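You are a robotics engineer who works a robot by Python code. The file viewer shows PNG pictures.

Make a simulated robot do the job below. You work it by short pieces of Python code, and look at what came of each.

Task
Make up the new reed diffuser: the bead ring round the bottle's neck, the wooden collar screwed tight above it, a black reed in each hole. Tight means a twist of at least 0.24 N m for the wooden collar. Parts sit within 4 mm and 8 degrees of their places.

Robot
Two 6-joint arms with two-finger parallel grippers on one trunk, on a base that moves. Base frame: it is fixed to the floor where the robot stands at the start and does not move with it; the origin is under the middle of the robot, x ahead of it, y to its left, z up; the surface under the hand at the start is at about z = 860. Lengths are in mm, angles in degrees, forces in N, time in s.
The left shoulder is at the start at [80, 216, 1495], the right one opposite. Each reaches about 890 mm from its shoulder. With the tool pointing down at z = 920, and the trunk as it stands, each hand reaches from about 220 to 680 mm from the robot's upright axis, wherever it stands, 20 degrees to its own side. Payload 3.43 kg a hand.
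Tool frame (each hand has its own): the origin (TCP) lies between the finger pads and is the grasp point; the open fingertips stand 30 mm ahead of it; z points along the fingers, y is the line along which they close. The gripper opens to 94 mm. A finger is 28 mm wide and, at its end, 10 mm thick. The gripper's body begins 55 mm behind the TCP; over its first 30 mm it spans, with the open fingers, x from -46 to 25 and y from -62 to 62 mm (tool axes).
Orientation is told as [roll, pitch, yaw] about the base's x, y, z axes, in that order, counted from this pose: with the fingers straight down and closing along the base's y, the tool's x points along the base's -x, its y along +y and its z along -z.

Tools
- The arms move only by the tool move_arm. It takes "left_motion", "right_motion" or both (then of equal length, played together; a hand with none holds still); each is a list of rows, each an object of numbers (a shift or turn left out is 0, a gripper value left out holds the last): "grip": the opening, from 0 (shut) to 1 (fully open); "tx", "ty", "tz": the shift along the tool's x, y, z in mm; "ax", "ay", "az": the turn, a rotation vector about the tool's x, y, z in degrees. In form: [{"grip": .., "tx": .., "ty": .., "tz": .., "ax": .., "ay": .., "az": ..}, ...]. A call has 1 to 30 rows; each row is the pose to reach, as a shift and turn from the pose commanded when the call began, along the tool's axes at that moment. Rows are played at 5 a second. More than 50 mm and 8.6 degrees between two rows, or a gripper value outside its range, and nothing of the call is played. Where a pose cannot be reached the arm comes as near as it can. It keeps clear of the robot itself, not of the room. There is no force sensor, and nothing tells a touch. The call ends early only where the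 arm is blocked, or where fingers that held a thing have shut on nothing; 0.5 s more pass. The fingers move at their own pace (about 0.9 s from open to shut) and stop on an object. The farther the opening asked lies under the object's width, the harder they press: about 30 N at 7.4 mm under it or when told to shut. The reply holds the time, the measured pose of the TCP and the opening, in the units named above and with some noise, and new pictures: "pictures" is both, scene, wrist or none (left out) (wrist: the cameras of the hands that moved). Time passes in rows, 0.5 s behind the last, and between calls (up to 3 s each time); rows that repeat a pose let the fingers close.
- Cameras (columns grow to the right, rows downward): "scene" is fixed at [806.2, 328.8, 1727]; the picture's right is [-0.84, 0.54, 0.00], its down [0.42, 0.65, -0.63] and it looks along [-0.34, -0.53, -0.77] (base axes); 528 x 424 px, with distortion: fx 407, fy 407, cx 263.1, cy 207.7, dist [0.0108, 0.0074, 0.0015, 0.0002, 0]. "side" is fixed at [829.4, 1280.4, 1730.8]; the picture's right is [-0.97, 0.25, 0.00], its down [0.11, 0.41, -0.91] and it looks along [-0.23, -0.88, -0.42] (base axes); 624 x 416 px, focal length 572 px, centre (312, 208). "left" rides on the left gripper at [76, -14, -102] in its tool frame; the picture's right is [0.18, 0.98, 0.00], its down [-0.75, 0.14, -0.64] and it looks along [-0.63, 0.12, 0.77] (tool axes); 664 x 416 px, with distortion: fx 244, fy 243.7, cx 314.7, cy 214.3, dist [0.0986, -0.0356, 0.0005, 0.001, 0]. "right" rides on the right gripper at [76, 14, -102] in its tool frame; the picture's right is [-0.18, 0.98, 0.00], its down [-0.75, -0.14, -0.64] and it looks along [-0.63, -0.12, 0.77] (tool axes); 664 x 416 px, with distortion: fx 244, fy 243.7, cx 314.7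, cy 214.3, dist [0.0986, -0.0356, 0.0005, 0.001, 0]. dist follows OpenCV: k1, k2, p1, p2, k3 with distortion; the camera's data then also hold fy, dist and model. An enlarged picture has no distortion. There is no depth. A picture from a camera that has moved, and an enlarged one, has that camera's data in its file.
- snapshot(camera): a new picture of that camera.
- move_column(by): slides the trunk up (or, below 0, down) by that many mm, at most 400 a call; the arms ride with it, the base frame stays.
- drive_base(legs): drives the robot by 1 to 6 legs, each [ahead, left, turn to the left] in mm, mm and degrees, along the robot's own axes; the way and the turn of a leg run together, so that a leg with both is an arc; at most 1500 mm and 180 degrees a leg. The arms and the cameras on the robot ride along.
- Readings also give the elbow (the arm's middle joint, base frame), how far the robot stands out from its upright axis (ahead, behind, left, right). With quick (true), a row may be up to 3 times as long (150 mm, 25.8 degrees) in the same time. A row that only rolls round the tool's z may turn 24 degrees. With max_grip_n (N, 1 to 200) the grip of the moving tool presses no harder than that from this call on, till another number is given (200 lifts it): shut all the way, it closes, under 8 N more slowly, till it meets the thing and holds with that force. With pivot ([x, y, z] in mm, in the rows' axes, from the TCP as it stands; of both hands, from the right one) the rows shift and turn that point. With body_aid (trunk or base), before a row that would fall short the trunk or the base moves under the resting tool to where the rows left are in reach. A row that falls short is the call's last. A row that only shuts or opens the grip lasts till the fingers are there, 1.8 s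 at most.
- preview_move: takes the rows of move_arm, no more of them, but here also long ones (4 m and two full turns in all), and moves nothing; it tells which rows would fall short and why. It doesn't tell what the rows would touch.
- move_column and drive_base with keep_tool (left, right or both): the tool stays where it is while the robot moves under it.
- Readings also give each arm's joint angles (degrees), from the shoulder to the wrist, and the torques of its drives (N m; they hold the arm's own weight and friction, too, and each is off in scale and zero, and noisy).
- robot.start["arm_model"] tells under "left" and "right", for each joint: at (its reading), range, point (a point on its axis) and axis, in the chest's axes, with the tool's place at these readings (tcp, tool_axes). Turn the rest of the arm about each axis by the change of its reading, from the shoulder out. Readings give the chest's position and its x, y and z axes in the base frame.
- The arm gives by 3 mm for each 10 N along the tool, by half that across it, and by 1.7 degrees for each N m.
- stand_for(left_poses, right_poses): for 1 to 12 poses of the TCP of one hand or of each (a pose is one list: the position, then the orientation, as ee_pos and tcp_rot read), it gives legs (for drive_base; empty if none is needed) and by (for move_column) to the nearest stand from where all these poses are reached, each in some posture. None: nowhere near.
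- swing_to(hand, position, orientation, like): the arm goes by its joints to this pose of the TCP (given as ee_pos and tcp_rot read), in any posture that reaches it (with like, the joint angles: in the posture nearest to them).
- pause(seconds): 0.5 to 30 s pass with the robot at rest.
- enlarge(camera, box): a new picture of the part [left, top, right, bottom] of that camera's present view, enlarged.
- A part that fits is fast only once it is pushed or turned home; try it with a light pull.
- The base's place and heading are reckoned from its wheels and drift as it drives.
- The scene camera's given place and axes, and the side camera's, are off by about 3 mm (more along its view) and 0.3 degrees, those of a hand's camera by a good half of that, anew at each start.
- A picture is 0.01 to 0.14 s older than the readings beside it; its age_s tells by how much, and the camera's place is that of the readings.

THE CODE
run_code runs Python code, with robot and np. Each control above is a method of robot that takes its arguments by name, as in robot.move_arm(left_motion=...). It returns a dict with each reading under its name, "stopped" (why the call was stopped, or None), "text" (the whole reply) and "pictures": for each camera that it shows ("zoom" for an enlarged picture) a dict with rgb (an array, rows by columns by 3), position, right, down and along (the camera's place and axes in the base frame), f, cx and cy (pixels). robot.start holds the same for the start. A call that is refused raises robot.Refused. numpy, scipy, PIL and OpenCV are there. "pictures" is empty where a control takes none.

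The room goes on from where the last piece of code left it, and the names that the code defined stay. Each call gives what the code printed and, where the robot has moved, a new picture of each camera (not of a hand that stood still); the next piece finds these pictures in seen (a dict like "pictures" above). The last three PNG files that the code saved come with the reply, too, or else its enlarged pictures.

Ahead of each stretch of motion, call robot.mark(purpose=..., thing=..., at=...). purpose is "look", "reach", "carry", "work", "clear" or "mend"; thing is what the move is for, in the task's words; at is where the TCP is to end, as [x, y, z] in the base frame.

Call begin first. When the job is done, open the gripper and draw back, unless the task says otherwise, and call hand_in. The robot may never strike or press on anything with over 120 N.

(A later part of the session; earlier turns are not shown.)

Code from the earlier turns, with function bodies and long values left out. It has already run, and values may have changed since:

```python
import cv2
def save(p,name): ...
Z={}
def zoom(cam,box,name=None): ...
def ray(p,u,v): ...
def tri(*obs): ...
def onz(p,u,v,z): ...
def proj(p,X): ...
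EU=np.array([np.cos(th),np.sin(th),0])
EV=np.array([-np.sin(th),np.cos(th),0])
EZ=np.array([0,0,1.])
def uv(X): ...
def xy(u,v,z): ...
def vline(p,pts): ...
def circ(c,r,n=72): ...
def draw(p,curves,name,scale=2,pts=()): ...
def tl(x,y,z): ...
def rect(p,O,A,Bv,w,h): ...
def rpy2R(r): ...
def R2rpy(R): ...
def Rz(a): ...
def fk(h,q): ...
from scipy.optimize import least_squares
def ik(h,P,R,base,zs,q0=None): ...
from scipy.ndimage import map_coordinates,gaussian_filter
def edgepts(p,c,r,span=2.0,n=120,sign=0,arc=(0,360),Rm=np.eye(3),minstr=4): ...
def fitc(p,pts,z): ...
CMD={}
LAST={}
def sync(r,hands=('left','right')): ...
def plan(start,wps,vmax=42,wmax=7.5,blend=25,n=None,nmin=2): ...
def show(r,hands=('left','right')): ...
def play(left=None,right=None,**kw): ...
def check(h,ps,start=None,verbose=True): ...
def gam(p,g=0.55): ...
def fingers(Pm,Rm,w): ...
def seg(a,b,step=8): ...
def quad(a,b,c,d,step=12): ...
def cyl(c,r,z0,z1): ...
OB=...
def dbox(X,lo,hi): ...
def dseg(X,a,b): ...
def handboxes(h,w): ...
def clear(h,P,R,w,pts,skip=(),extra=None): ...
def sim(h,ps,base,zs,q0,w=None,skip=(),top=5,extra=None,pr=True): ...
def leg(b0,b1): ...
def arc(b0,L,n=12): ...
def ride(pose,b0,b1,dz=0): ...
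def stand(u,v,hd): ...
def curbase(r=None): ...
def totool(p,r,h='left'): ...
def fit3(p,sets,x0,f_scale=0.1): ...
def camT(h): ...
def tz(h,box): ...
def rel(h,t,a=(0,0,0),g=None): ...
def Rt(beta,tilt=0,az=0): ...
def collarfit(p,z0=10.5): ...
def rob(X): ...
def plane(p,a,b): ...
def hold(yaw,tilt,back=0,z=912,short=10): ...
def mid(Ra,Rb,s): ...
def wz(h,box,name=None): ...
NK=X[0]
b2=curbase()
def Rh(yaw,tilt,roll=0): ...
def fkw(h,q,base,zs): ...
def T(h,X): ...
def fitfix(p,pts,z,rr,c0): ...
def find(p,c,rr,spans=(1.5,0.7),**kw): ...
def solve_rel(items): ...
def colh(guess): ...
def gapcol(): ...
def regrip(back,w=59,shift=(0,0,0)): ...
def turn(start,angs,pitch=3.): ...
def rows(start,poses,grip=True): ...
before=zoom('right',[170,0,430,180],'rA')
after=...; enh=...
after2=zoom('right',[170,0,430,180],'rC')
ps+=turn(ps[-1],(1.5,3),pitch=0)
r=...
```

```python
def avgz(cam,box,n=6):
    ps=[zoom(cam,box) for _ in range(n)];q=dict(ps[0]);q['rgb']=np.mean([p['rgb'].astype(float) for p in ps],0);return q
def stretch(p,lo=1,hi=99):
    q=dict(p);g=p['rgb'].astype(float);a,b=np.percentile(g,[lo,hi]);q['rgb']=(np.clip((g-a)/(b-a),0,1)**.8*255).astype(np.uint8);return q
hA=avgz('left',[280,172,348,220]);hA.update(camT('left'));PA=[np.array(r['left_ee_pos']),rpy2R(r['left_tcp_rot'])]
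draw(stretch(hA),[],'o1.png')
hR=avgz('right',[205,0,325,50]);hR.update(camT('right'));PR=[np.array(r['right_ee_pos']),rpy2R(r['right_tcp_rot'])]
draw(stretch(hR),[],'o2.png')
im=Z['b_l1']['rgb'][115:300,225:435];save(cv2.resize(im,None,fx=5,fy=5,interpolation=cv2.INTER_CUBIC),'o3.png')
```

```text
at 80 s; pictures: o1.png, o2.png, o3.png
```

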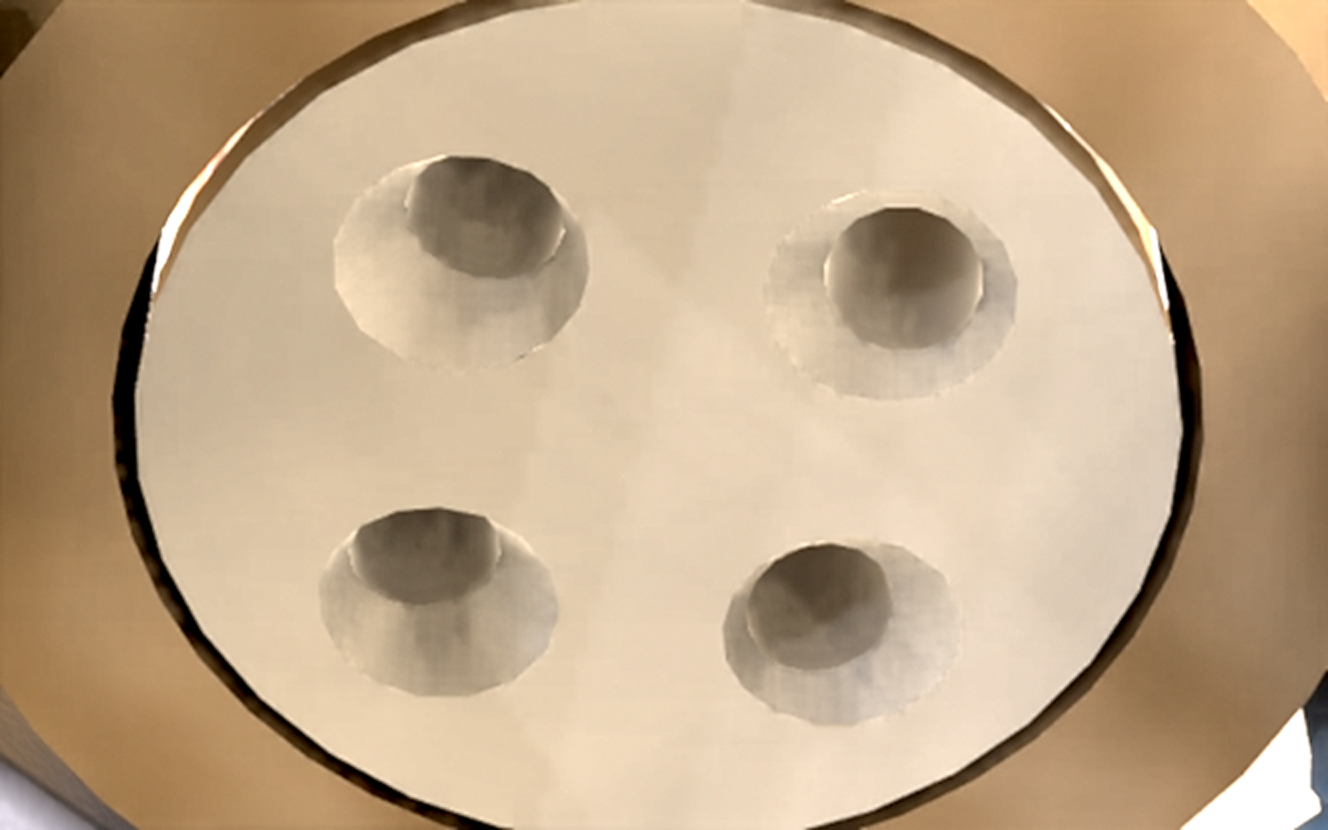

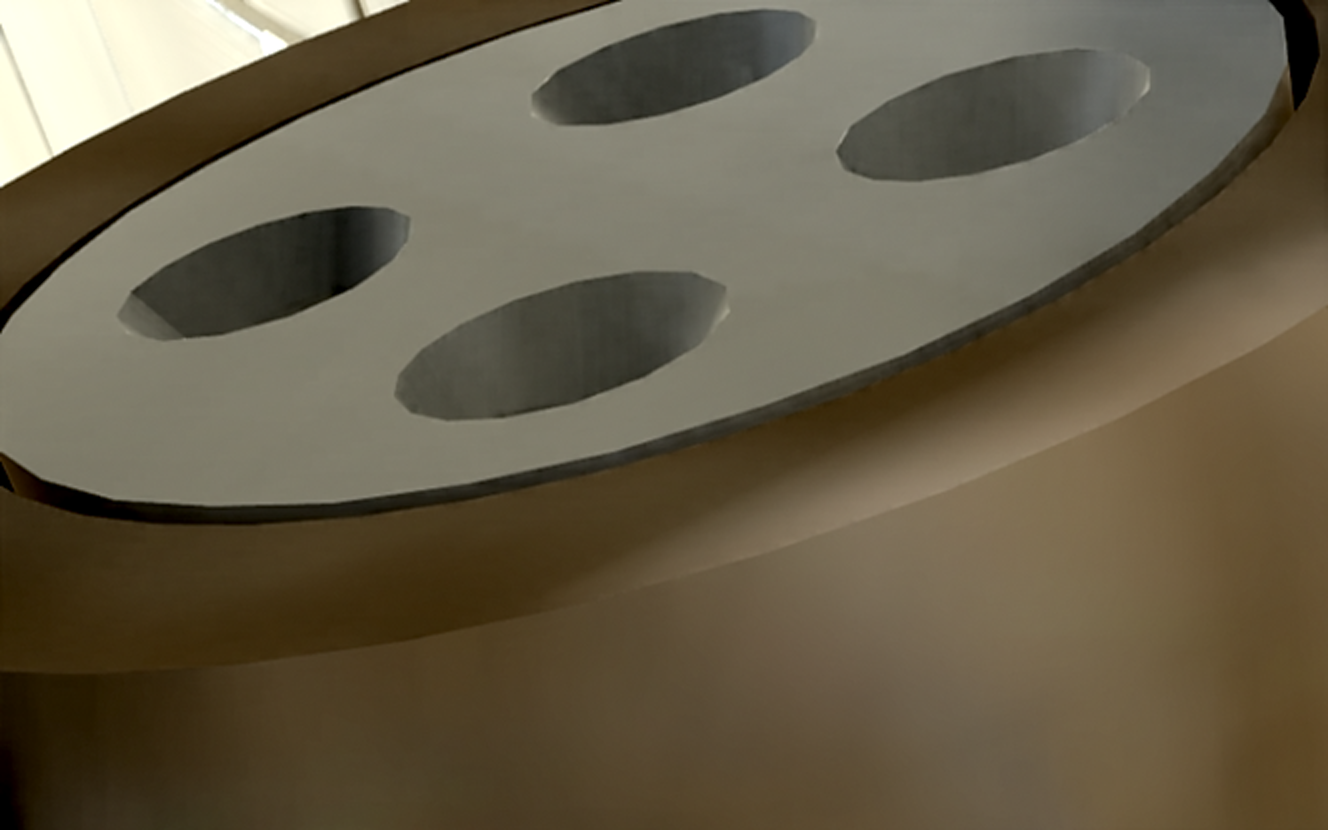

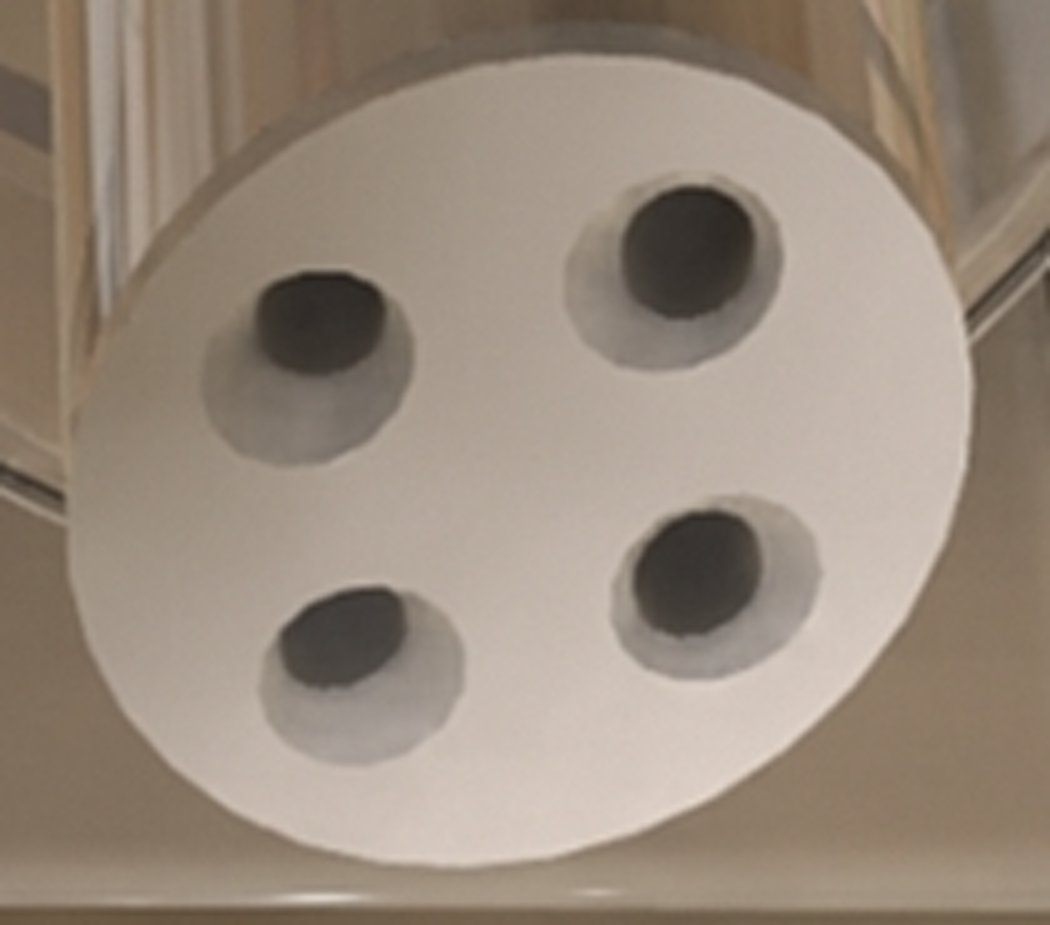

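```python
g=stretch(hA)
c0=onz(g,330,209,7.5);e=edgepts(g,c0,16.8,span=0.8,sign=-1,n=200);c0,_=fit3(g,[(e,0,16.8)],c0)
e=edgepts(g,c0,16.8,span=0.4,sign=-1,n=200);c0,err=fit3(g,[(e,0,16.8)],c0);print('insert',c0,err)
def holemodel(x,c,k,n=72,sg=1):
    """x: rho,phi,tilt,psi,R0,r,s ; sg=+1 when z of the frame points down"""
    rho,phi,tau,psi,R0,rr,s=x;ph=np.radians(phi+90*k);az=ph+np.radians(psi);t=np.radians(tau)
    o=np.array(c)+[rho*np.cos(ph),rho*np.sin(ph),0];d=np.array([np.sin(t)*np.cos(az),np.sin(t)*np.sin(az),sg*np.cos(t)])
    e1=np.cross(d,[0,1,0]);e1/=np.linalg.norm(e1);e2=np.cross(d,e1);a=np.linspace(0,2*np.pi,n+1)
    U=np.outer(np.cos(a),e1)+np.outer(np.sin(a),e2);inner=o+d*s+rr*U;top=o+R0*U
    lam=(o[2]-inner[:,2])/(top[:,2]-inner[:,2]);return o,d,inner+(top-inner)*lam[:,None],inner
man_o=[[(334,260),(360,195),(450,155),(560,200),(590,265),(540,350),(460,372),(370,330)],[(764,300),(800,222),(890,191),(985,225),(1017,285),(980,368),(895,400),(800,365)],[(724,630),(750,575),(840,541),(935,572),(961,630),(925,698),(840,725),(750,688)],[(320,600),(350,540),(435,507),(530,550),(558,608),(525,670),(445,697),(350,660)]]
man_i=[[(408,200),(425,245),(460,270),(505,278),(550,260),(564,228)],[(825,272),(845,225),(905,207),(962,230),(982,280),(960,333),(905,350),(845,325)],[(748,605),(765,652),(815,669),(868,650),(890,605),(875,563),(830,544),(775,562)],[(351,553),(368,588),(420,604),(475,590),(500,555)]]
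oc=[onz(g,*(np.mean(m,0)/2),c0[2])-c0 for m in man_o];ang=[np.degrees(np.arctan2(v[1],v[0])) for v in oc];print(oc,ang)
ks=[int(round((a_-ang[0])/90))%4 for a_ in ang]
def pdist(pts,curve):
    a=curve[:-1];b=curve[1:];ab=b-a;t=np.clip(((pts[:,None]-a)*ab).sum(2)/(ab*ab).sum(1),0,1)
    D=pts[:,None]-a-t[...,None]*ab;d=np.linalg.norm(D,axis=2);j=d.argmin(1);i=np.arange(len(pts))
    return d[i,j]*np.sign(ab[j,0]*D[i,j,1]-ab[j,1]*D[i,j,0])
def res(x,O,I):
    out=[]
    for k,mo,mi in zip(ks,O,I):
        o,d,rim,inn=holemodel(x[:7],c0+[x[7],x[8],0],k)
        out+=[pdist(mo,proj(g,rim)),pdist(mi,proj(g,inn))]
    return np.concatenate(out)
O=[np.array(m)/2-.25 for m in man_o];I=[np.array(m)/2-.25 for m in man_i]
best=min((least_squares(res,[9.2,ang[0],12,ps_,3.9,2.4,2.5,0,0],args=(O,I)) for ps_ in(100,-100,180)),key=lambda s:s.cost)
print(best.x.round(2),np.std(best.fun).round(2))
def snap(p,curve,span=3,minstr=1.0):
    G=gaussian_filter(p['rgb'].astype(float).mean(2),.8);q=proj(p,curve)[:-1];t=np.roll(q,-1,0)-np.roll(q,1,0);nn=np.c_[t[:,1],-t[:,0]];nn/=np.linalg.norm(nn,axis=1)[:,None]
    s=np.linspace(-span,span,41);out=[]
    for a_,b_ in zip(q,nn):
        P=a_+np.outer(s,b_);v=np.abs(np.gradient(map_coordinates(G,[P[:,1],P[:,0]],order=3),s));k=v.argmax()
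        if 1<k<39 and v[k]>minstr:out.append(P[k])
    return np.array(out)
x=best.x;O=[];I=[]
for k in ks:
    o,d,rim,inn=holemodel(x[:7],c0+[x[7],x[8],0],k);R2=proj(g,rim);I2=proj(g,inn)
    so=snap(g,rim);si=snap(g,inn)
    O.append(so[np.abs(pdist(so,I2))>4]);I.append(np.array([p_ for p_ in si if cv2.pointPolygonTest(R2.astype(np.float32),tuple(map(float,p_)),True)>4]))
s=least_squares(res,x,args=(O,I),loss='cauchy',f_scale=.6);x=s.x;print(x.round(2),np.median(np.abs(s.fun)).round(2))
HM=x.copy()
cs=[]
for k in range(4): o,d,rim,inn=holemodel(x[:7],c0+[x[7],x[8],0],k);cs+=[rim,inn]
draw(g,cs,'o1.png');
o,d,_,_=holemodel(x[:7],[0,0,0],0)
for dep in(0,20,40,100,120,125): print(dep,np.linalg.norm((o+d*dep/d[2])[:2]).round(1))
```

```text
insert [-1.12 -0.43  6.09] 0.112
[array([ 5.22, -7.07,  0.01]), array([6.62, 6.13, 0.01]), array([-6.68,  7.33,  0.01]), array([-7.88, -5.77,  0.01])] [np.float64(-53.5603993902248), np.float64(42.79912766670781), np.float64(132.34364244289702), np.float64(-143.7871621528252)]
[  9.34 -47.53  10.24  91.32   3.8    2.46   2.01  -0.67   0.3 ] 0.84
[  9.35 -47.52  10.02  90.84   3.82   2.45   1.97  -0.65   0.27] 0.37
0 9.3
20 9.9
40 11.6
100 19.9
120 23.0
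125 23.9
at 80 s; pictures: o1.png
```

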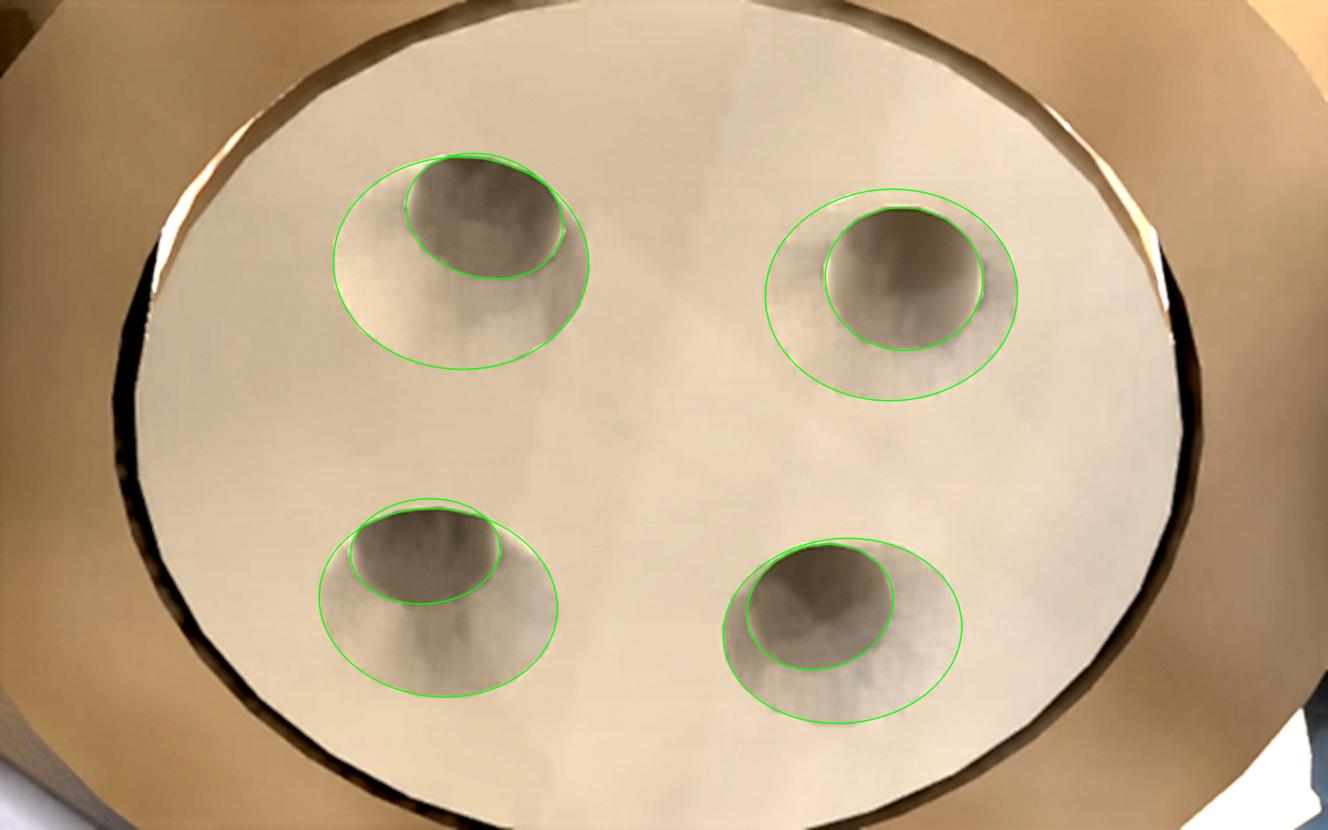

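```python
def unit(v): v=np.array(v,float);return v/np.linalg.norm(v)
def azv(a): return np.cos(np.radians(a))*EU+np.sin(np.radians(a))*EV
ALPHA=16.;GT=np.array([-6,0,22.])
def Rreed(d,az,alpha=ALPHA):
    """tool axes when the reed points along d (down) and the tool leans alpha toward azimuth az"""
    d=unit(d);f=unit(azv(az)-d*(azv(az)@d));a=np.radians(alpha)
    zt=d*np.cos(a)+f*np.sin(a);xt=d*np.sin(a)-f*np.cos(a);return np.stack([xt,np.cross(zt,xt),zt],1)
def hole(k,N,phi):
    a=phi+90*k;t=np.radians(10);return N+9.45*azv(a),np.sin(t)*azv(a-90)-np.cos(t)*EZ
def leand(t,az): return np.sin(np.radians(t))*azv(az)-np.cos(np.radians(t))*EZ
def bytip(tip,d,az,TT,alpha=ALPHA,g=0.):
    R=Rreed(d,az,alpha);return [np.array(tip)-R@TT,R,g]
TT0=GT+232*np.array([np.sin(np.radians(ALPHA)),0,np.cos(np.radians(ALPHA))])
def carry(start,TT,k,N,phi,alpha=ALPHA,azp=75,hov=12,D=np.zeros(3)):
    tip0=start[0]+start[1]@TT;o,d=hole(k,N,phi);u0,v0,z0=uv(tip0)
    d0=start[1]@np.array([np.sin(np.radians(alpha)),0,np.cos(np.radians(alpha))])
    W=[[start[0]-d0*70,start[1],0.],bytip(xy(u0+75,v0*.6+20,1050),leand(16,62),62,TT,alpha),bytip(xy(660,-90,1160)+D,leand(22,45),38,TT,alpha)]
    if k in(2,3):
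        off=xy(-22,8,0) if k==2 else xy(-10,16,0)
        W+=[bytip(xy(800,-225,1160)+D,unit(leand(14,28)+d),14,TT,alpha),bytip(o+off+EZ*85,d,3,TT,alpha),bytip(o-d*hov,d,0,TT,alpha)]
    else:
        W+=[bytip(o-d*185,unit(leand(14,28)+3*d),20,TT,alpha),bytip(o-d*110,d,18,TT,alpha),bytip(o-d*hov,d,18,TT,alpha)]
    return plan(start,W,vmax=46,wmax=8,blend=16)
PHI=58.5
REEDS=[(np.array([377.3,-125,908.]),np.array([378.8,-128,1105.])),(np.array([384.3,-87,908.]),np.array([383.3,-83,1107.])),(np.array([392.6,-47.5,908.]),np.array([388,-48.6,1107.])),(np.array([400.2,-8.3,908.]),np.array([399.6,-4.5,1107.]))]
def grasp(i,az=75,D=np.zeros(3)):
    b_,t_=REEDS[i];d=unit(b_-t_);R=Rreed(d,az);return [t_+D+d*10-R@GT,R,0.],d
for S3u in[(150,-400,15)]:
  S3=stand(*S3u)
  for i,k in enumerate((2,3,1,0)):
    G,d=grasp(i);ps=carry(G,TT0,k,NK,PHI);print('reed',i+1,'hole',k,len(ps))
    ex=lambda P,R:{'reed':(P+R@GT,P+R@TT0,2)}
    sim('right',[G]+ps,S3,1505,[-60,30,0,90,0,-100,0],4,skip=['reed%d'%(j+1) for j in range(i+1)]+['block','edge'],extra=ex,top=6)
    o,dd=hole(k,NK,PHI);OB['in%d'%k]=seg(o,o-dd*120,3)
  for k in range(4):OB.pop('in%d'%k)
```

```text
reed 1 hole 2 20
right ikerr 64.4 qmin [ -63.2   24.8    0.    60.4  -12.3 -115.     3.2] qmax [  -8.6   61.3    0.   120.8    2.3 -101.9   24.7] 
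   [('tap', (4, 'reed', 4)), ('wall', (15, 'box', 20)), ('reed2', (31, 'f+', 1)), ('card', (35, 'reed', 12)), ('strut', (62, 'reed', 11)), ('reed3', (69, 'reed', 4))]
reed 2 hole 3 20
right ikerr 62.6 qmin [ -65.3   32.6    0.    37.3  -13.2 -115.     4.4] qmax [-18.2  70.2   0.  119.9  -2.1 -98.9  29.5] 
   [('in2', (11, 'reed', 19)), ('tap', (20, 'reed', 4)), ('wall', (21, 'box', 20)), ('reed3', (28, 'f+', 1)), ('card', (33, 'reed', 12)), ('strut', (61, 'reed', 12))]
reed 3 hole 1 21
right ikerr 74.1 qmin [ -66.4   35.9    0.    73.   -12.4 -115.     5.3] qmax [ -9.1  48.3   0.  120.3   4.1 -93.4  11.8] 
   [('in2', (12, 'reed', 21)), ('in3', (17, 'reed', 21)), ('reed4', (33, 'f+', 0)), ('tap', (42, 'reed', 4)), ('card', (43, 'reed', 12)), ('strut', (66, 'reed', 12))]
reed 4 hole 0 21
right ikerr 59.4 qmin [ -66.6   36.8    0.    54.1  -16.  -115.     6.1] qmax [-21.2  56.5   0.  119.8  -2.3 -86.6  11.8] 
   [('in3', (12, 'reed', 21)), ('in1', (12, 'reed', 21)), ('in2', (17, 'reed', 21)), ('card', (40, 'reed', 13)), ('tap', (64, 'reed', 5)), ('strut', (67, 'reed', 12))]
at 80 s; pictures: none, as the robot has not moved
```

```python
def shoulder(base,h='right'): return np.array([base[0],base[1],0])+Rz(base[2])@[79.7,215.6 if h=='left' else -215.6,0]
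def polar(base,X):
    d=np.array(X)-shoulder(base);return float(np.hypot(d@EU,d@EV)),float(np.degrees(np.arctan2(d@EV,d@EU)))
AZH={2:4,3:4,1:22,0:22};FROM={2:125,3:105,1:155,0:105}
def carry(start,TT,k,N,phi,base,alpha=ALPHA,hov=12):
    tip0=start[0]+start[1]@TT;o,d=hole(k,N,phi);r0,a0=polar(base,tip0);sh=shoulder(base)
    d0=start[1]@np.array([np.sin(np.radians(alpha)),0,np.cos(np.radians(alpha))])
    def pw(rr,a,z,lean=0): return bytip(sh+rr*azv(a)+EZ*z,leand(lean,a),a-2,TT,alpha)
    W=[[start[0]-d0*62,start[1],0.],pw(max(r0+10,668),a0-3,1040),pw(712,60,1152),pw(712,46,1156,-1),
       bytip(o+azv(FROM[k])*42+EZ*48,d,AZH[k]+3,TT,alpha),bytip(o-d*hov,d,AZH[k],TT,alpha)]
    return plan(start,W,vmax=46,wmax=8,blend=14)
for S3u in[(150,-415,15),(135,-415,15)]:
  S3=stand(*S3u);print('=====',S3u,polar(S3,NK),[polar(S3,t[1]) for t in REEDS])
  for i,k in zip((3,2,1,0),(2,3,1,0)):
    G,d=grasp(i,77);ps=carry(G,TT0,k,NK,PHI,S3);o,dd=hole(k,NK,PHI);print('reed',i+1,'hole',k,len(ps))
    ex=lambda P,R:{'reed':(P+R@GT,P+R@TT0,2)}
    ins=[[ps[-1][0]+dd*s,ps[-1][1],0] for s in(40,80,138)]
    q=sim('right',[G]+ps+ins,S3,1505,[-60,30,0,90,0,-100,0],4,skip=['reed%d'%(j+1) for j in range(i,4)]+['block','edge'],extra=ex,top=6)
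    print('   q6',q[:,5].round().astype(int).tolist())
    OB['in%d'%k]=seg(o,o-dd*120,3)
  for k in range(4):OB.pop('in%d'%k)
```

```text
===== (150, -415, 15) (656.2091084411534, 28.744013423367626) [(567.8131067168246, 78.38200830958236), (611.0048917975591, 79.68609001061434), (644.6723177970616, 80.46048554804999), (689.9725727629633, 80.90900010930635)]
reed 4 hole 2 22
right ikerr 0 qmin [ -66.5   48.4    0.    45.3   -1.8 -113.2    1.8] qmax [ -9.5  77.6   0.   62.8   3.  -83.   23. ] 
   [('wall', (14, 'box', 22)), ('reed3', (16, 'f-', 0)), ('card', (32, 'reed', 13)), ('reed2', (54, 'f-', 0)), ('strut', (60, 'reed', 13)), ('tap', (73, 'reed', 1))]
   q6 [-83, -85, -90, -96, -100, -104, -106, -108, -109, -110, -109, -109, -109, -109, -108, -109, -112, -113, -113, -113, -111, -108, -107, -103, -99, -92]
reed 3 hole 3 21
right ikerr 0 qmin [ -66.3   39.7    0.    24.6  -12.2 -112.     1.6] qmax [-18.1  77.8   0.   74.   -0.6 -84.1  29.1] 
   [('reed2', (10, 'f-', 0)), ('in2', (10, 'f-', 24)), ('wall', (20, 'box', 21)), ('card', (36, 'reed', 12)), ('reed1', (46, 'f-', 0)), ('tap', (56, 'reed', 4))]
   q6 [-91, -93, -98, -103, -107, -110, -111, -112, -112, -111, -109, -109, -109, -109, -107, -107, -106, -104, -100, -96, -97, -98, -95, -92, -84]
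reed 2 hole 1 22
right ikerr 9.8 qmin [ -65.3   32.5    0.    45.6   -1.6 -115.     1.6] qmax [-11.2  77.4   0.   98.9   3.9 -86.5   7.9] 
   [('in2', (11, 'reed', 23)), ('reed1', (14, 'f-', 0)), ('in3', (17, 'reed', 25)), ('card', (32, 'reed', 13)), ('tap', (41, 'reed', 4)), ('strut', (61, 'reed', 13))]
   q6 [-97, -99, -103, -107, -109, -110, -111, -112, -112, -111, -110, -109, -109, -109, -108, -112, -115, -115, -115, -115, -114, -110, -108, -102, -96, -86]
reed 1 hole 0 21
right ikerr 0 qmin [ -63.3   27.     0.    46.5  -13.6 -111.8    1.5] qmax [-19.8  77.    0.   93.9   0.4 -86.5   9.8] 
   [('in1', (5, 'f-', 24)), ('in3', (11, 'reed', 22)), ('in2', (17, 'reed', 24)), ('tap', (26, 'reed', 4)), ('card', (33, 'reed', 13)), ('wall', (50, 'reed', 24))]
   q6 [-100, -102, -107, -111, -111, -111, -110, -111, -112, -112, -110, -109, -109, -109, -108, -108, -110, -111, -110, -108, -107, -106, -101, -95, -86]
===== (135, -415, 15) (669.399630824684, 28.12658155465129) [(571.0229453818042, 76.90759904207131), (613.8679230397537, 78.30854443986073), (647.3272745815744, 79.15106166966773), (692.5010342567149, 79.68343411966765)]
reed 4 hole 2 22
right ikerr 0 qmin [ -65.2   51.9    0.    45.    -1.4 -111.4    1.8] qmax [ -8.9  77.7   0.   59.1   3.  -82.4  22.3] 
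   [('wall', (14, 'box', 22)), ('reed3', (16, 'f-', 0)), ('card', (32, 'reed', 13)), ('reed2', (54, 'f-', 0)), ('strut', (58, 'reed', 13)), ('tap', (73, 'reed', 1))]
   q6 [-82, -84, -89, -95, -99, -103, -106, -108, -109, -109, -109, -109, -109, -109, -108, -109, -111, -111, -111, -110, -108, -105, -104, -100, -96, -88]
reed 3 hole 3 21
right ikerr 6.7 qmin [ -64.8   40.2    0.    12.5  -12.3 -111.8    1.7] qmax [-17.3  84.4   0.   73.4  -0.6 -75.2  30.2] 
   [('reed2', (10, 'f-', 0)), ('in2', (10, 'f-', 24)), ('wall', (20, 'box', 21)), ('card', (33, 'reed', 13)), ('reed1', (46, 'f-', 0)), ('tap', (54, 'reed', 5))]
   q6 [-91, -92, -97, -102, -106, -110, -111, -112, -112, -111, -109, -109, -109, -108, -107, -106, -104, -100, -90, -89, -88, -87, -84, -80, -75]
reed 2 hole 1 22
right ikerr 4.0 qmin [ -63.8   34.8    0.    45.8   -1.2 -115.     1.3] qmax [-10.5  77.3   0.   95.6   4.2 -84.9   7.2] 
   [('in2', (11, 'reed', 23)), ('reed1', (14, 'f-', 0)), ('in3', (17, 'reed', 25)), ('card', (32, 'reed', 13)), ('tap', (39, 'reed', 4)), ('strut', (59, 'reed', 13))]
   q6 [-97, -98, -103, -107, -109, -110, -111, -112, -112, -111, -109, -109, -109, -109, -108, -112, -115, -115, -115, -115, -112, -108, -106, -101, -94, -85]
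reed 1 hole 0 21
right ikerr 0 qmin [ -61.6   27.5    0.    46.   -13.2 -111.6    0. ] qmax [-18.9  77.3   0.   93.    0.9 -84.3   9.5] 
   [('in1', (5, 'f-', 24)), ('in3', (11, 'reed', 22)), ('in2', (17, 'reed', 24)), ('tap', (25, 'reed', 4)), ('card', (36, 'reed', 13)), ('wall', (50, 'reed', 24))]
   q6 [-100, -102, -107, -110, -111, -111, -110, -111, -112, -111, -110, -109, -109, -109, -108, -108, -110, -109, -108, -106, -105, -104, -99, -93, -84]
at 80 s; pictures: none, as the robot has not moved
```

```python
b2=curbase();S3=stand(145,-412,15);L4=leg(b2,S3);print(L4)
cl=[CMD['left'][0],CMD['left'][1],62.];cr=[CMD['right'][0],CMD['right'][1],80.]
ql=sim('left',[[cl[0]+EZ*105,cl[1],62]],b2,1505,LAST['left_joint angles'],top=3)[-1]
for dz in(0,50,105): qr=sim('right',[[cr[0]+EZ*dz,cr[1],80]],b2,1400+dz,LAST['right_joint angles'],top=4)[-1]
sl_=[cl[0]+EZ*105,cl[1],62.];sr_=[cr[0]+EZ*105,cr[1],80.]
G4,d4=grasp(3,78);pre=[G4[0]-d4*55-EV*15,G4[1],22.];preR=ride(pre,S3,b2);print(uv(preR[0]))
shl=shoulder(b2,'left')
def lw(rr,a,z,tilt,q7): return (shl+rr*azv(a)+EZ*z,Rt(a+q7,tilt,a))
WL=[(sl_[0]+xy(-12,8,50),Rt(-76,3,-20)),lw(565,-8,1190,15,-50),lw(550,18,1192,19,-45),lw(540,45,1180,19,-40),lw(470,70,1100,12,-35)]
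qe=ik('right',preR[0],preR[1],b2,1505,[-60,50,0,60,0,-90,0])[0];print(qe)
W1=[sr_[0]-sr_[1][:,2]*135+EZ*15,sr_[1],80.];q1=ik('right',W1[0],W1[1],b2,1505,qr)[0];print(q1)
WR=[W1]
for qm,g_ in[([0,26,0,84,52,-88,58],65),([-22,42,0,84,24,-100,28],45),([-48,54,0,68,6,-98,8],28)]:
    P,R=fkw('right',np.array(qm,float),b2,1505);print(uv(P));WR.append([P,R,g_])
WR.append(preR)
pr_=plan(sr_,WR,vmax=47,wmax=8.2,blend=25);pl=plan(sl_,WL,vmax=47,wmax=8.2,blend=25);print(len(pr_),len(pl))
n=max(len(pr_),len(pl));pl=plan(sl_,WL,vmax=47,wmax=8.2,blend=25,n=n)
qL=sim('left',pl,b2,1505,ql,top=5);qR=sim('right',pr_,b2,1505,qr,top=5)
def armpts(h,q,base,zs):
    p,R,pts=fk(h,q);X=np.vstack([seg(pts[1],pts[3],20),seg(pts[3],pts[5],20),seg(pts[5],p+R[:,2]*30,20)]);return X@Rz(base[2]).T+[base[0],base[1],zs]
print('axis distance',[int(np.linalg.norm(armpts('left',a_,b2,1505)[:,None]-armpts('right',b_,b2,1505),axis=2).min()) for a_,b_ in zip(qL,qR)])
A=arc(b2,L4);sim('left',[ride(pl[-1],b2,b) for b in A],A,1505,qL[-1],top=3);sim('right',[ride(pr_[-1],b2,b) for b in A],A,1505,qR[-1],top=4);
```

```text
[-54.999474686425586, -119.05390469664844, 14.83583510959136]
left ikerr 0 qmin [-20.1  53.    0.   42.8   0.  -95.8 -60.6] qmax [-20.1  53.    0.   42.8   0.  -95.8 -60.6] 
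   [('wall', (19, 'body', 0)), ('card', (77, 'f-', 0)), ('strut', (84, 'f-', 0))]
right ikerr 0 qmin [ -2.8  32.2   0.   37.3  84.1 -60.   74.7] qmax [ -2.8  32.2   0.   37.3  84.1 -60.   74.7] 
   [('wall', (18, 'f+', 0)), ('tray', (23, 'box', 0)), ('table', (25, 'box', 0)), ('strut', (34, 'f-', 0))]
right ikerr 0 qmin [ -2.8  32.2   0.   37.3  84.1 -60.   74.7] qmax [ -2.8  32.2   0.   37.3  84.1 -60.   74.7] 
   [('wall', (18, 'f+', 0)), ('card', (40, 'fore', 0)), ('strut', (41, 'body', 0)), ('tray', (67, 'box', 0))]
right ikerr 0 qmin [ -2.8  32.2   0.   37.3  84.1 -60.   74.7] qmax [ -2.8  32.2   0.   37.3  84.1 -60.   74.7] 
   [('wall', (18, 'f+', 0)), ('card', (39, 'fore', 0)), ('strut', (49, 'body', 0)), ('tray', (120, 'box', 0))]
[ 538.6  100.2 1171.7]
[-65.7  49.1   0.   61.   -1.3 -95.    2.4]
[ 11.7  18.3   0.   69.3  75.2 -77.3  90.9]
[ 816.7 -339.4 1153.6]
[ 814.9 -189.3 1247.4]
[ 706.2   23.4 1272.8]
30 22
left ikerr 0 qmin [ -20.    16.2    0.    46.6   -0.3 -112.9  -60. ] qmax [ 6.980e+01  5.180e+01  0.000e+00  1.065e+02  1.000e-01 -9.790e+01
 -3.500e+01] 
   [('reed4', (14, 'fore', 24)), ('wall', (21, 'body', 0)), ('reed3', (34, 'upper', 24)), ('reed2', (54, 'upper', 24)), ('card', (55, 'f-', 12))]
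right ikerr 0 qmin [ -65.7   19.     0.    41.8   -1.3 -101.     2.4] qmax [ 10.5  52.4   0.   86.4  82.4 -61.3  89.4] 
   [('card', (10, 'f-', 7)), ('wall', (23, 'f+', 0)), ('strut', (51, 'f-', 0)), ('cactus', (95, 'f-', 27)), ('tray', (121, 'box', 0))]
axis distance [65, 84, 120, 166, 195, 214, 234, 255, 277, 300, 324, 344, 361, 373, 384, 393, 404, 415, 415, 402, 380, 356, 331, 308, 283, 260, 234, 208, 188, 182]
left ikerr 0 qmin [  69.8   16.2    0.   105.    -0.  -109.2  -35. ] qmax [  69.8   16.2    0.   105.    -0.  -109.2  -35. ] 
   [('reed4', (39, 'fore', 0)), ('reed3', (53, 'upper', 0)), ('reed2', (67, 'upper', 0))]
right ikerr 0 qmin [-65.7  49.1   0.   61.   -1.3 -95.    2.4] qmax [-65.7  49.1   0.   61.   -1.3 -95.    2.4] 
   [('reed3', (33, 'f-', 11)), ('reed4', (33, 'f+', 9)), ('reed2', (58, 'f-', 11)), ('reed1', (92, 'f-', 11))]
at 80 s; pictures: none, as the robot has not moved
```

```python
WL=[(sl_[0]+xy(-12,8,50),Rt(-76,3,-20)),lw(565,-8,1190,15,-50),lw(545,18,1194,20,-52),lw(535,45,1192,21,-56),lw(510,66,1172,21,-60)]
Pe=xy(665,-400,1170);Re=Rt(22,24,22);qe=ik('right',Pe,Re,b2,1505,[-10,20,0,100,0,-100,0]);print(qe[:2])
P,R=fkw('right',(q1+qe[0])/2,b2,1505);print(uv(P))
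Pe=xy(700,-330,1185);Re=Rt(28,28,28);qe=ik('right',Pe,Re,b2,1505,[-10,20,0,100,0,-100,0]);print(qe[:2])
P,R=fkw('right',(q1+qe[0])/2,b2,1505);print(uv(P))
W1=[sr_[0]-sr_[1][:,2]*95+EZ*25,sr_[1],80.]
WR=[W1,[xy(785,-385,1180),R,60],[Pe,Re,40]]
pr_=plan(sr_,WR,vmax=47,wmax=8.2,blend=22);pl=plan(sl_,WL,vmax=47,wmax=8.2,blend=25);print(len(pr_),len(pl))
n=max(len(pr_),len(pl));pl=plan(sl_,WL,vmax=47,wmax=8.2,blend=25,n=n);pr_=plan(sr_,WR,vmax=47,wmax=8.2,blend=22,n=n)
qL=sim('left',pl,b2,1505,ql,top=5);qR=sim('right',pr_,b2,1505,qr,top=5)
print('axis distance',[int(np.linalg.norm(armpts('left',a_,b2,1505)[:,None]-armpts('right',b_,b2,1505),axis=2).min()) for a_,b_ in zip(qL,qR)])
A=arc(b2,L4);sim('left',[ride(pl[-1],b2,b) for b in A],A,1505,qL[-1],top=3);sim('right',[ride(pr_[-1],b2,b) for b in A],A,1505,qR[-1],top=4)
qg=ik('right',G4[0],G4[1],S3,1505,[-60,50,0,60,0,-90,0])[0]
print('arm to arm at reed 4',np.linalg.norm(armpts('left',qL[-1],S3,1505)[:,None]-armpts('right',qg,S3,1505),axis=2).min(),uv(ride(pr_[-1],b2,S3)[0]))
```

```text
(array([ -12.2,    7.9,    0. ,  128.8,    4.2, -113. ,   -7.1]), 0.0)
[ 731.6 -368.6 1093.8]
(array([ -19.7,   14.4,    0. ,  121.6,    4. , -108.2,   -5.9]), 0.0)
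[ 748.9 -336.2 1101.5]
24 21
left ikerr 0 qmin [ -20.    22.3    0.    47.3   -0.4 -113.   -60. ] qmax [ 65.8  51.6   0.  108.9  -0.  -98.3 -50.2] 
   [('wall', (22, 'body', 0)), ('reed4', (28, 'fore', 19)), ('reed3', (41, 'upper', 19)), ('reed2', (50, 'upper', 14)), ('card', (51, 'f-', 10))]
right ikerr 0 qmin [ -19.7   14.4    0.    42.2    4.  -110.1   -5.9] qmax [  7.3  30.    0.  121.6  82.3 -61.2  89.2] 
   [('card', (8, 'body', 4)), ('wall', (22, 'f+', 0)), ('strut', (51, 'f-', 0)), ('spike', (116, 'fore', 23)), ('tray', (122, 'box', 0))]
axis distance [65, 83, 119, 158, 194, 231, 267, 305, 344, 385, 425, 431, 431, 431, 431, 431, 431, 430, 430, 429, 429, 428, 428, 428]
left ikerr 0 qmin [  65.8   22.3    0.   108.5   -0.  -109.8  -60. ] qmax [  65.8   22.3    0.   108.5   -0.  -109.8  -60. ] 
   [('reed4', (42, 'fore', 0)), ('reed3', (57, 'upper', 0)), ('reed2', (80, 'upper', 0))]
right ikerr 0 qmin [ -19.7   14.4    0.   121.6    4.  -108.2   -5.9] qmax [ -19.7   14.4    0.   121.6    4.  -108.2   -5.9] 
   [('card', (37, 'f-', 0)), ('strut', (65, 'f+', 0)), ('spike', (116, 'fore', 0)), ('bar', (191, 'upper', 11))]
arm to arm at reed 4 176.15431266369447 [ 655.1 -321.3 1185. ]
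at 80 s; pictures: none, as the robot has not moved
```

```python
def mkR(sr_):
    W1=[sr_[0]-sr_[1][:,2]*65-EV*45+EZ*30,sr_[1],72.]
    return [W1,[xy(815,-395,1180),R,55],[Pe,Re,40]]
pr_=plan(sr_,mkR(sr_),vmax=47,wmax=8.2,blend=22);n=len(pr_)
qR=sim('right',pr_,b2,1505,qr,top=4)
mc=min(min(c[0] for c in clear('right',p_[0],p_[1],p_[2],ik('right',p_[0],p_[1],b2,1505,q_)[2])) for p_,q_ in zip(pr_,qR));print(n,mc)
if mc>18:
    robot.mark(purpose='clear',thing='wooden collar and bottle',at=pl[-1][0].round(1).tolist())
    r=play(left=[cl],right=[cr])
    if r['stopped'] is None and r['left_grip_width']>58 and r['right_grip_width']>76:
        r=robot.move_column(by=105);show(r);sync(r)
        pl=plan(CMD['left'],WL,vmax=47,wmax=8.2,blend=25,n=n);pr_=plan(CMD['right'],mkR(CMD['right']),vmax=47,wmax=8.2,blend=22,n=n)
        t=robot.preview_move(left_motion=rows(CMD['left'],pl,False),right_motion=rows(CMD['right'],pr_))['text'];print(t)
        if r['stopped'] is None and 'fall short' not in t:
            r=play(left=pl,right=pr_)
            zoom('scene',[80,168,140,228],'b_sc3');zoom('side',[160,186,226,240],'b_si3')
```

```text
right ikerr 0 qmin [ -19.7   14.4    0.    41.1    4.  -109.5   -5.9] qmax [  9.   30.6   0.  121.6  82.5 -61.3  86.6] 
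   [('card', (20, 'f-', 19)), ('wall', (21, 'f+', 0)), ('strut', (53, 'f-', 0)), ('spike', (116, 'fore', 23))]
24 20.403824401967928
t 81.1 stopped None base [121.5, -320.1, -11.9] chest [120.2, -319.4, 1400.0]
left [778.7, -456.8, 1000.9] [0.1, -0.1, -92.4] w 61.9 q [-20.0, 52.5, 0.0, 43.7, 0.0, -96.1, -60.6] tau [-0.25, 21.4, 0.09, 6.17, -0.19, -0.04, 0.1]
right [772.1, -467.5, 915.1] [0.4, 74.9, -125.4] w 80.4 q [-2.7, 31.9, 0.0, 37.9, 83.9, -60.1, 74.9] tau [-0.24, 15.55, -0.04, 8.79, 0.85, -0.53, -0.09]
 err [ 0.4  0.9 -1.2]
 err [-0.9 -1.2  0.5]
t 83.0 stopped None base [121.5, -320.1, -11.9] chest [121.0, -319.5, 1505.4]
left [778.0, -456.6, 1106.4] [0.0, -0.1, -92.4] w 61.9 q [-20.1, 52.6, 0.0, 43.6, 0.0, -96.1, -60.6] tau [-0.09, 22.15, 0.16, 6.41, -0.12, -0.12, 0.12]
right [772.9, -466.8, 1019.0] [0.3, 75.1, -125.6] w 80.4 q [-2.8, 31.9, 0.0, 38.0, 83.9, -60.1, 75.0] tau [-0.17, 14.9, -0.05, 9.63, 0.81, -0.48, 0.03]
every row is in reach
t 88.2 stopped None base [121.5, -320.1, -11.9] chest [120.5, -319.4, 1505.4]
left [543.4, 287.4, 1173.9] [18.4, -10.2, -8.1] w 61.9 q [65.7, 22.7, 0.0, 108.3, 0.0, -110.0, -60.3] tau [-0.86, 14.22, 0.06, 5.61, -0.19, 0.46, 0.17]
right [614.9, -467.2, 1186.0] [0.1, -27.8, 15.9] w 41.5 q [-19.9, 14.6, 0.0, 121.7, 4.0, -108.6, -5.7] tau [0.1, 11.3, 0.11, 7.91, 0.12, 0.78, 0.02]
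 err [ 1.4 -0.9  1.9]
 err [-1.2  1.1  1. ]
at 88 s; pictures: scene, right, left, side, 231_zoom.png, 232_zoom.png
```

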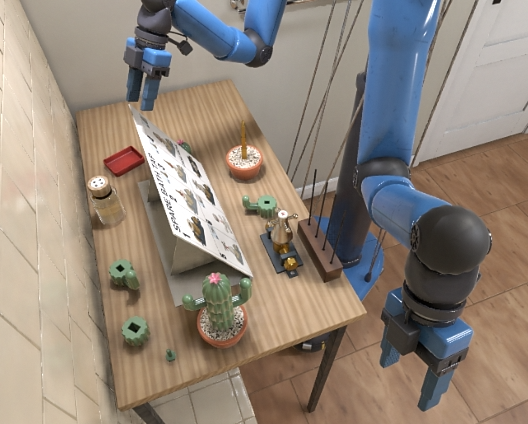

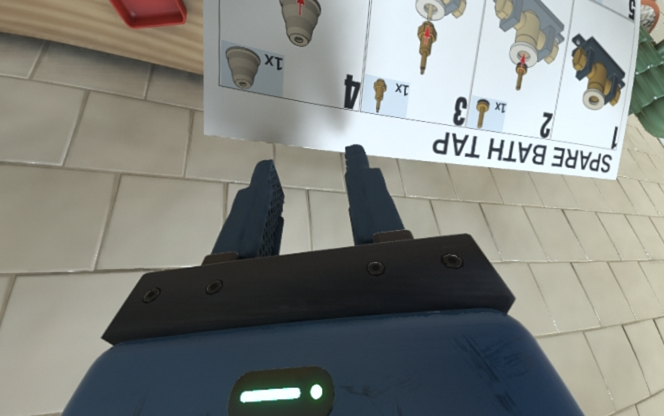

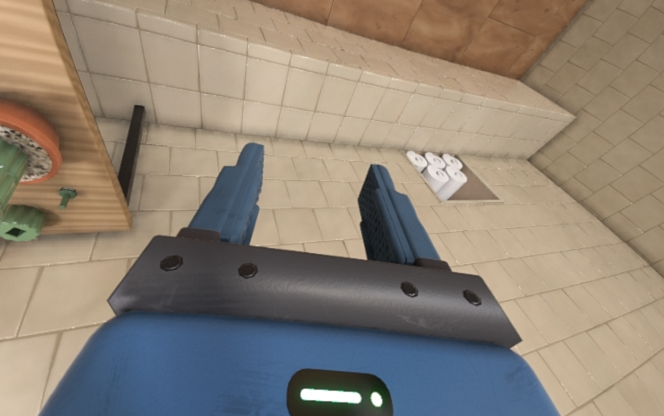

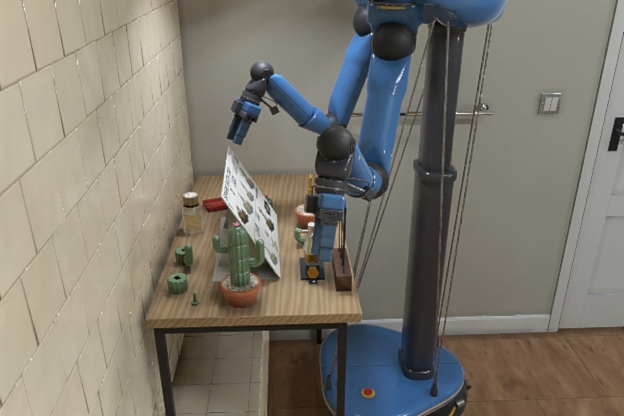

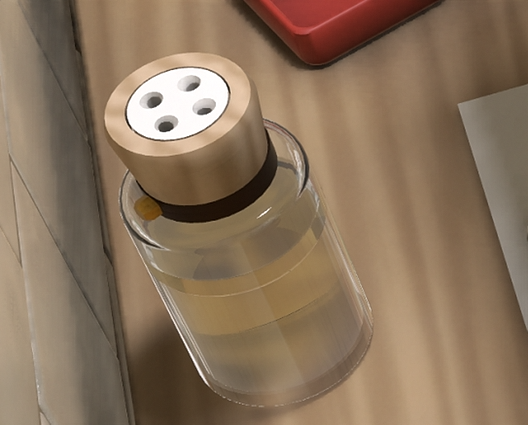

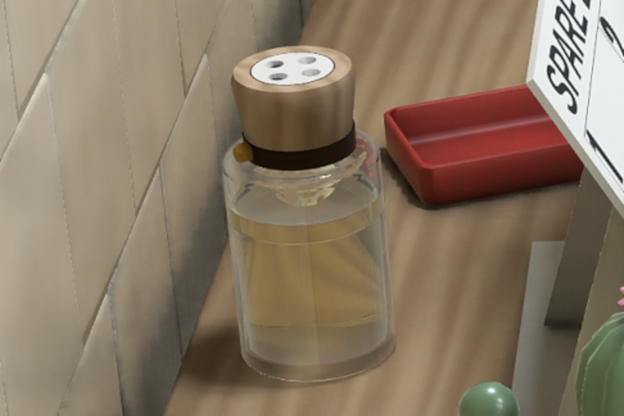

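```python
robot.mark(purpose='reach',thing='black reed',at=G4[0].round(1).tolist())
r=robot.drive_base(legs=[leg(curbase(),S3)]);show(r);sync(r);b3=curbase();print(b3,uv([*b3[:2],0]))
ps=plan(CMD['right'],[(xy(560,-110,1185),Rt(55,24,55),30),pre],vmax=46,blend=30)
sim('right',ps,b3,1505,LAST['right_joint angles'],top=4)
if r['stopped'] is None and check('right',ps):
    r=play(right=ps);b3=curbase()
    pA=tz('right',[215,0,415,190]);zoom('scene',[285,120,385,290],'r_sc3');zoom('side',[300,160,390,295],'r_si3')
```

```text
t 90.2 stopped None base [56.9, -432.0, 3.0] chest [55.3, -433.2, 1503.2]
left [310.5, 261.5, 1175.7] [18.7, -10.3, 7.1] w 61.9 q [65.7, 22.5, 0.0, 108.5, -0.2, -109.9, -59.9] tau [-0.62, 13.35, 0.25, 5.54, -0.21, 0.4, 0.13]
right [572.8, -451.7, 1186.7] [0.3, -28.0, 30.5] w 41.5 q [-19.7, 14.6, 0.0, 121.7, 4.2, -108.8, -5.7] tau [-0.36, 10.39, 0.15, 8.59, 0.15, 0.92, -0.04]
(55.3, -433.2, 2.8890152973827963) [ 144.2 -412.2    0. ]
right ikerr 0 qmin [ -65.7   14.9    0.    60.7   -2.7 -108.5   -5.1] qmax [-21.1  49.2   0.  121.2   3.8 -94.9   4.6] 
   [('reed3', (33, 'f-', 12)), ('reed4', (39, 'f+', 12)), ('reed2', (44, 'f+', 10)), ('card', (62, 'f-', 0))]
13 rows: right hand would fall short: row 10, 11, 12, 13 (row 10: the arm would meet the robot's body; short by 32.0 mm and 3.0 degrees; no clear posture reaches the last pose from here; it does with the base -141.0 mm ahead and 141.0 to the left; with body_aid the robot looks for a place from which the rows are in reach)
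at 90 s; pictures: scene, right, left, side
```

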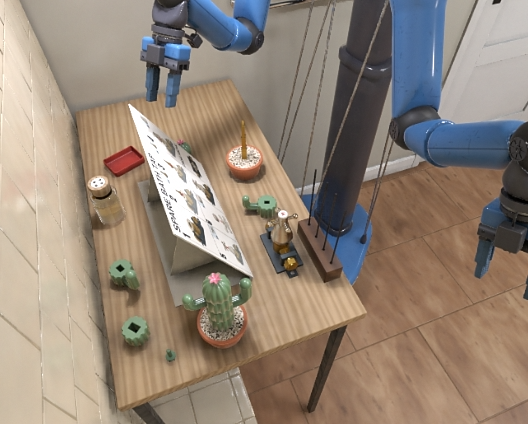

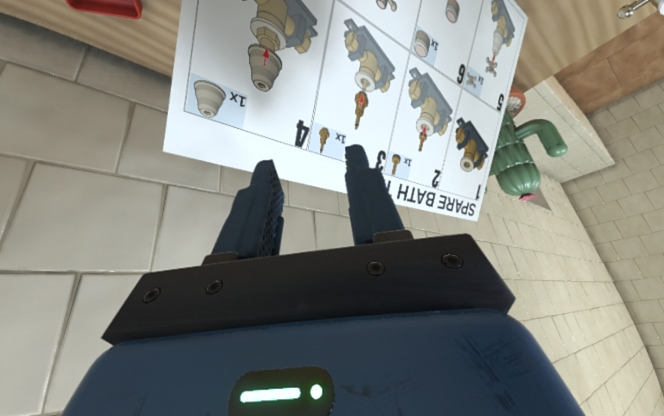

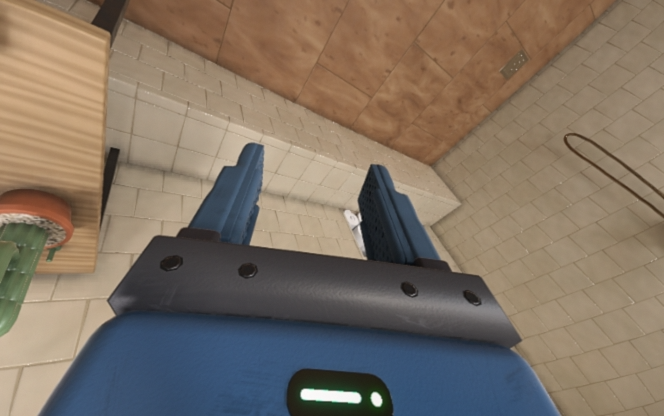

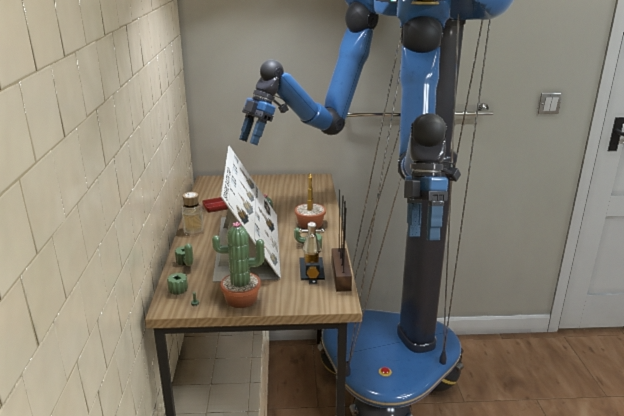

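```python
qs=sim('right',ps,b3,1505,LAST['right_joint angles'],pr=False);print(qs[7:])
def probe(q2,q4,q6,q1s=np.arange(-44,-70,-1.0)):
    q0=np.array(LAST['right_joint angles']);qa=np.array([q1s[0],q2,0,q4,0,q6,0])
    Q=[q0+(qa-q0)*s for s in(.33,.66)]+[np.array([a_,q2,0,q4,0,q6,0]) for a_ in q1s]
    P=[[*fkw('right',q,b3,1503.2),40] for q in Q]
    t=robot.preview_move(right_motion=rows(CMD['right'],P,False))['text']
    import re;m=re.search(r'\(row (\d+): ([^;]*)',t)
    print((q2,q4,q6),(Q[int(m.group(1))-1][0],m.group(2)) if m else t)
for c_ in[(27,92,-100),(33,80,-97),(40,68,-91),(50,48,-83),(60,60,-108),(77,46,-109)]: probe(*c_)
```

```text
[[ -52.3   33.     0.    91.8   -2.7 -103.3    4.5]
 [ -56.    36.     0.    86.1   -2.6 -102.4    4.3]
 [ -59.5   39.6    0.    79.3   -2.3 -100.8    3.8]
 [ -62.8   43.9    0.    71.1   -1.8  -98.4    3.2]
 [ -65.    47.8    0.    63.5   -1.4  -95.9    2.5]
 [ -65.7   49.2    0.    60.7   -1.3  -94.9    2.3]]
(27, 92, -100) (np.float64(-58.0), "the arm would meet the robot's body")
(33, 80, -97) (np.float64(-58.0), "the arm would meet the robot's body")
(40, 68, -91) (np.float64(-58.0), "the arm would meet the robot's body")
(50, 48, -83) (np.float64(-55.0), "the arm would meet the robot's body")
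(60, 60, -108) (np.float64(-54.0), "the arm would meet the robot's body")
(77, 46, -109) (np.float64(-54.0), "the arm would meet the robot's body")
at 90 s; pictures: scene, side
```

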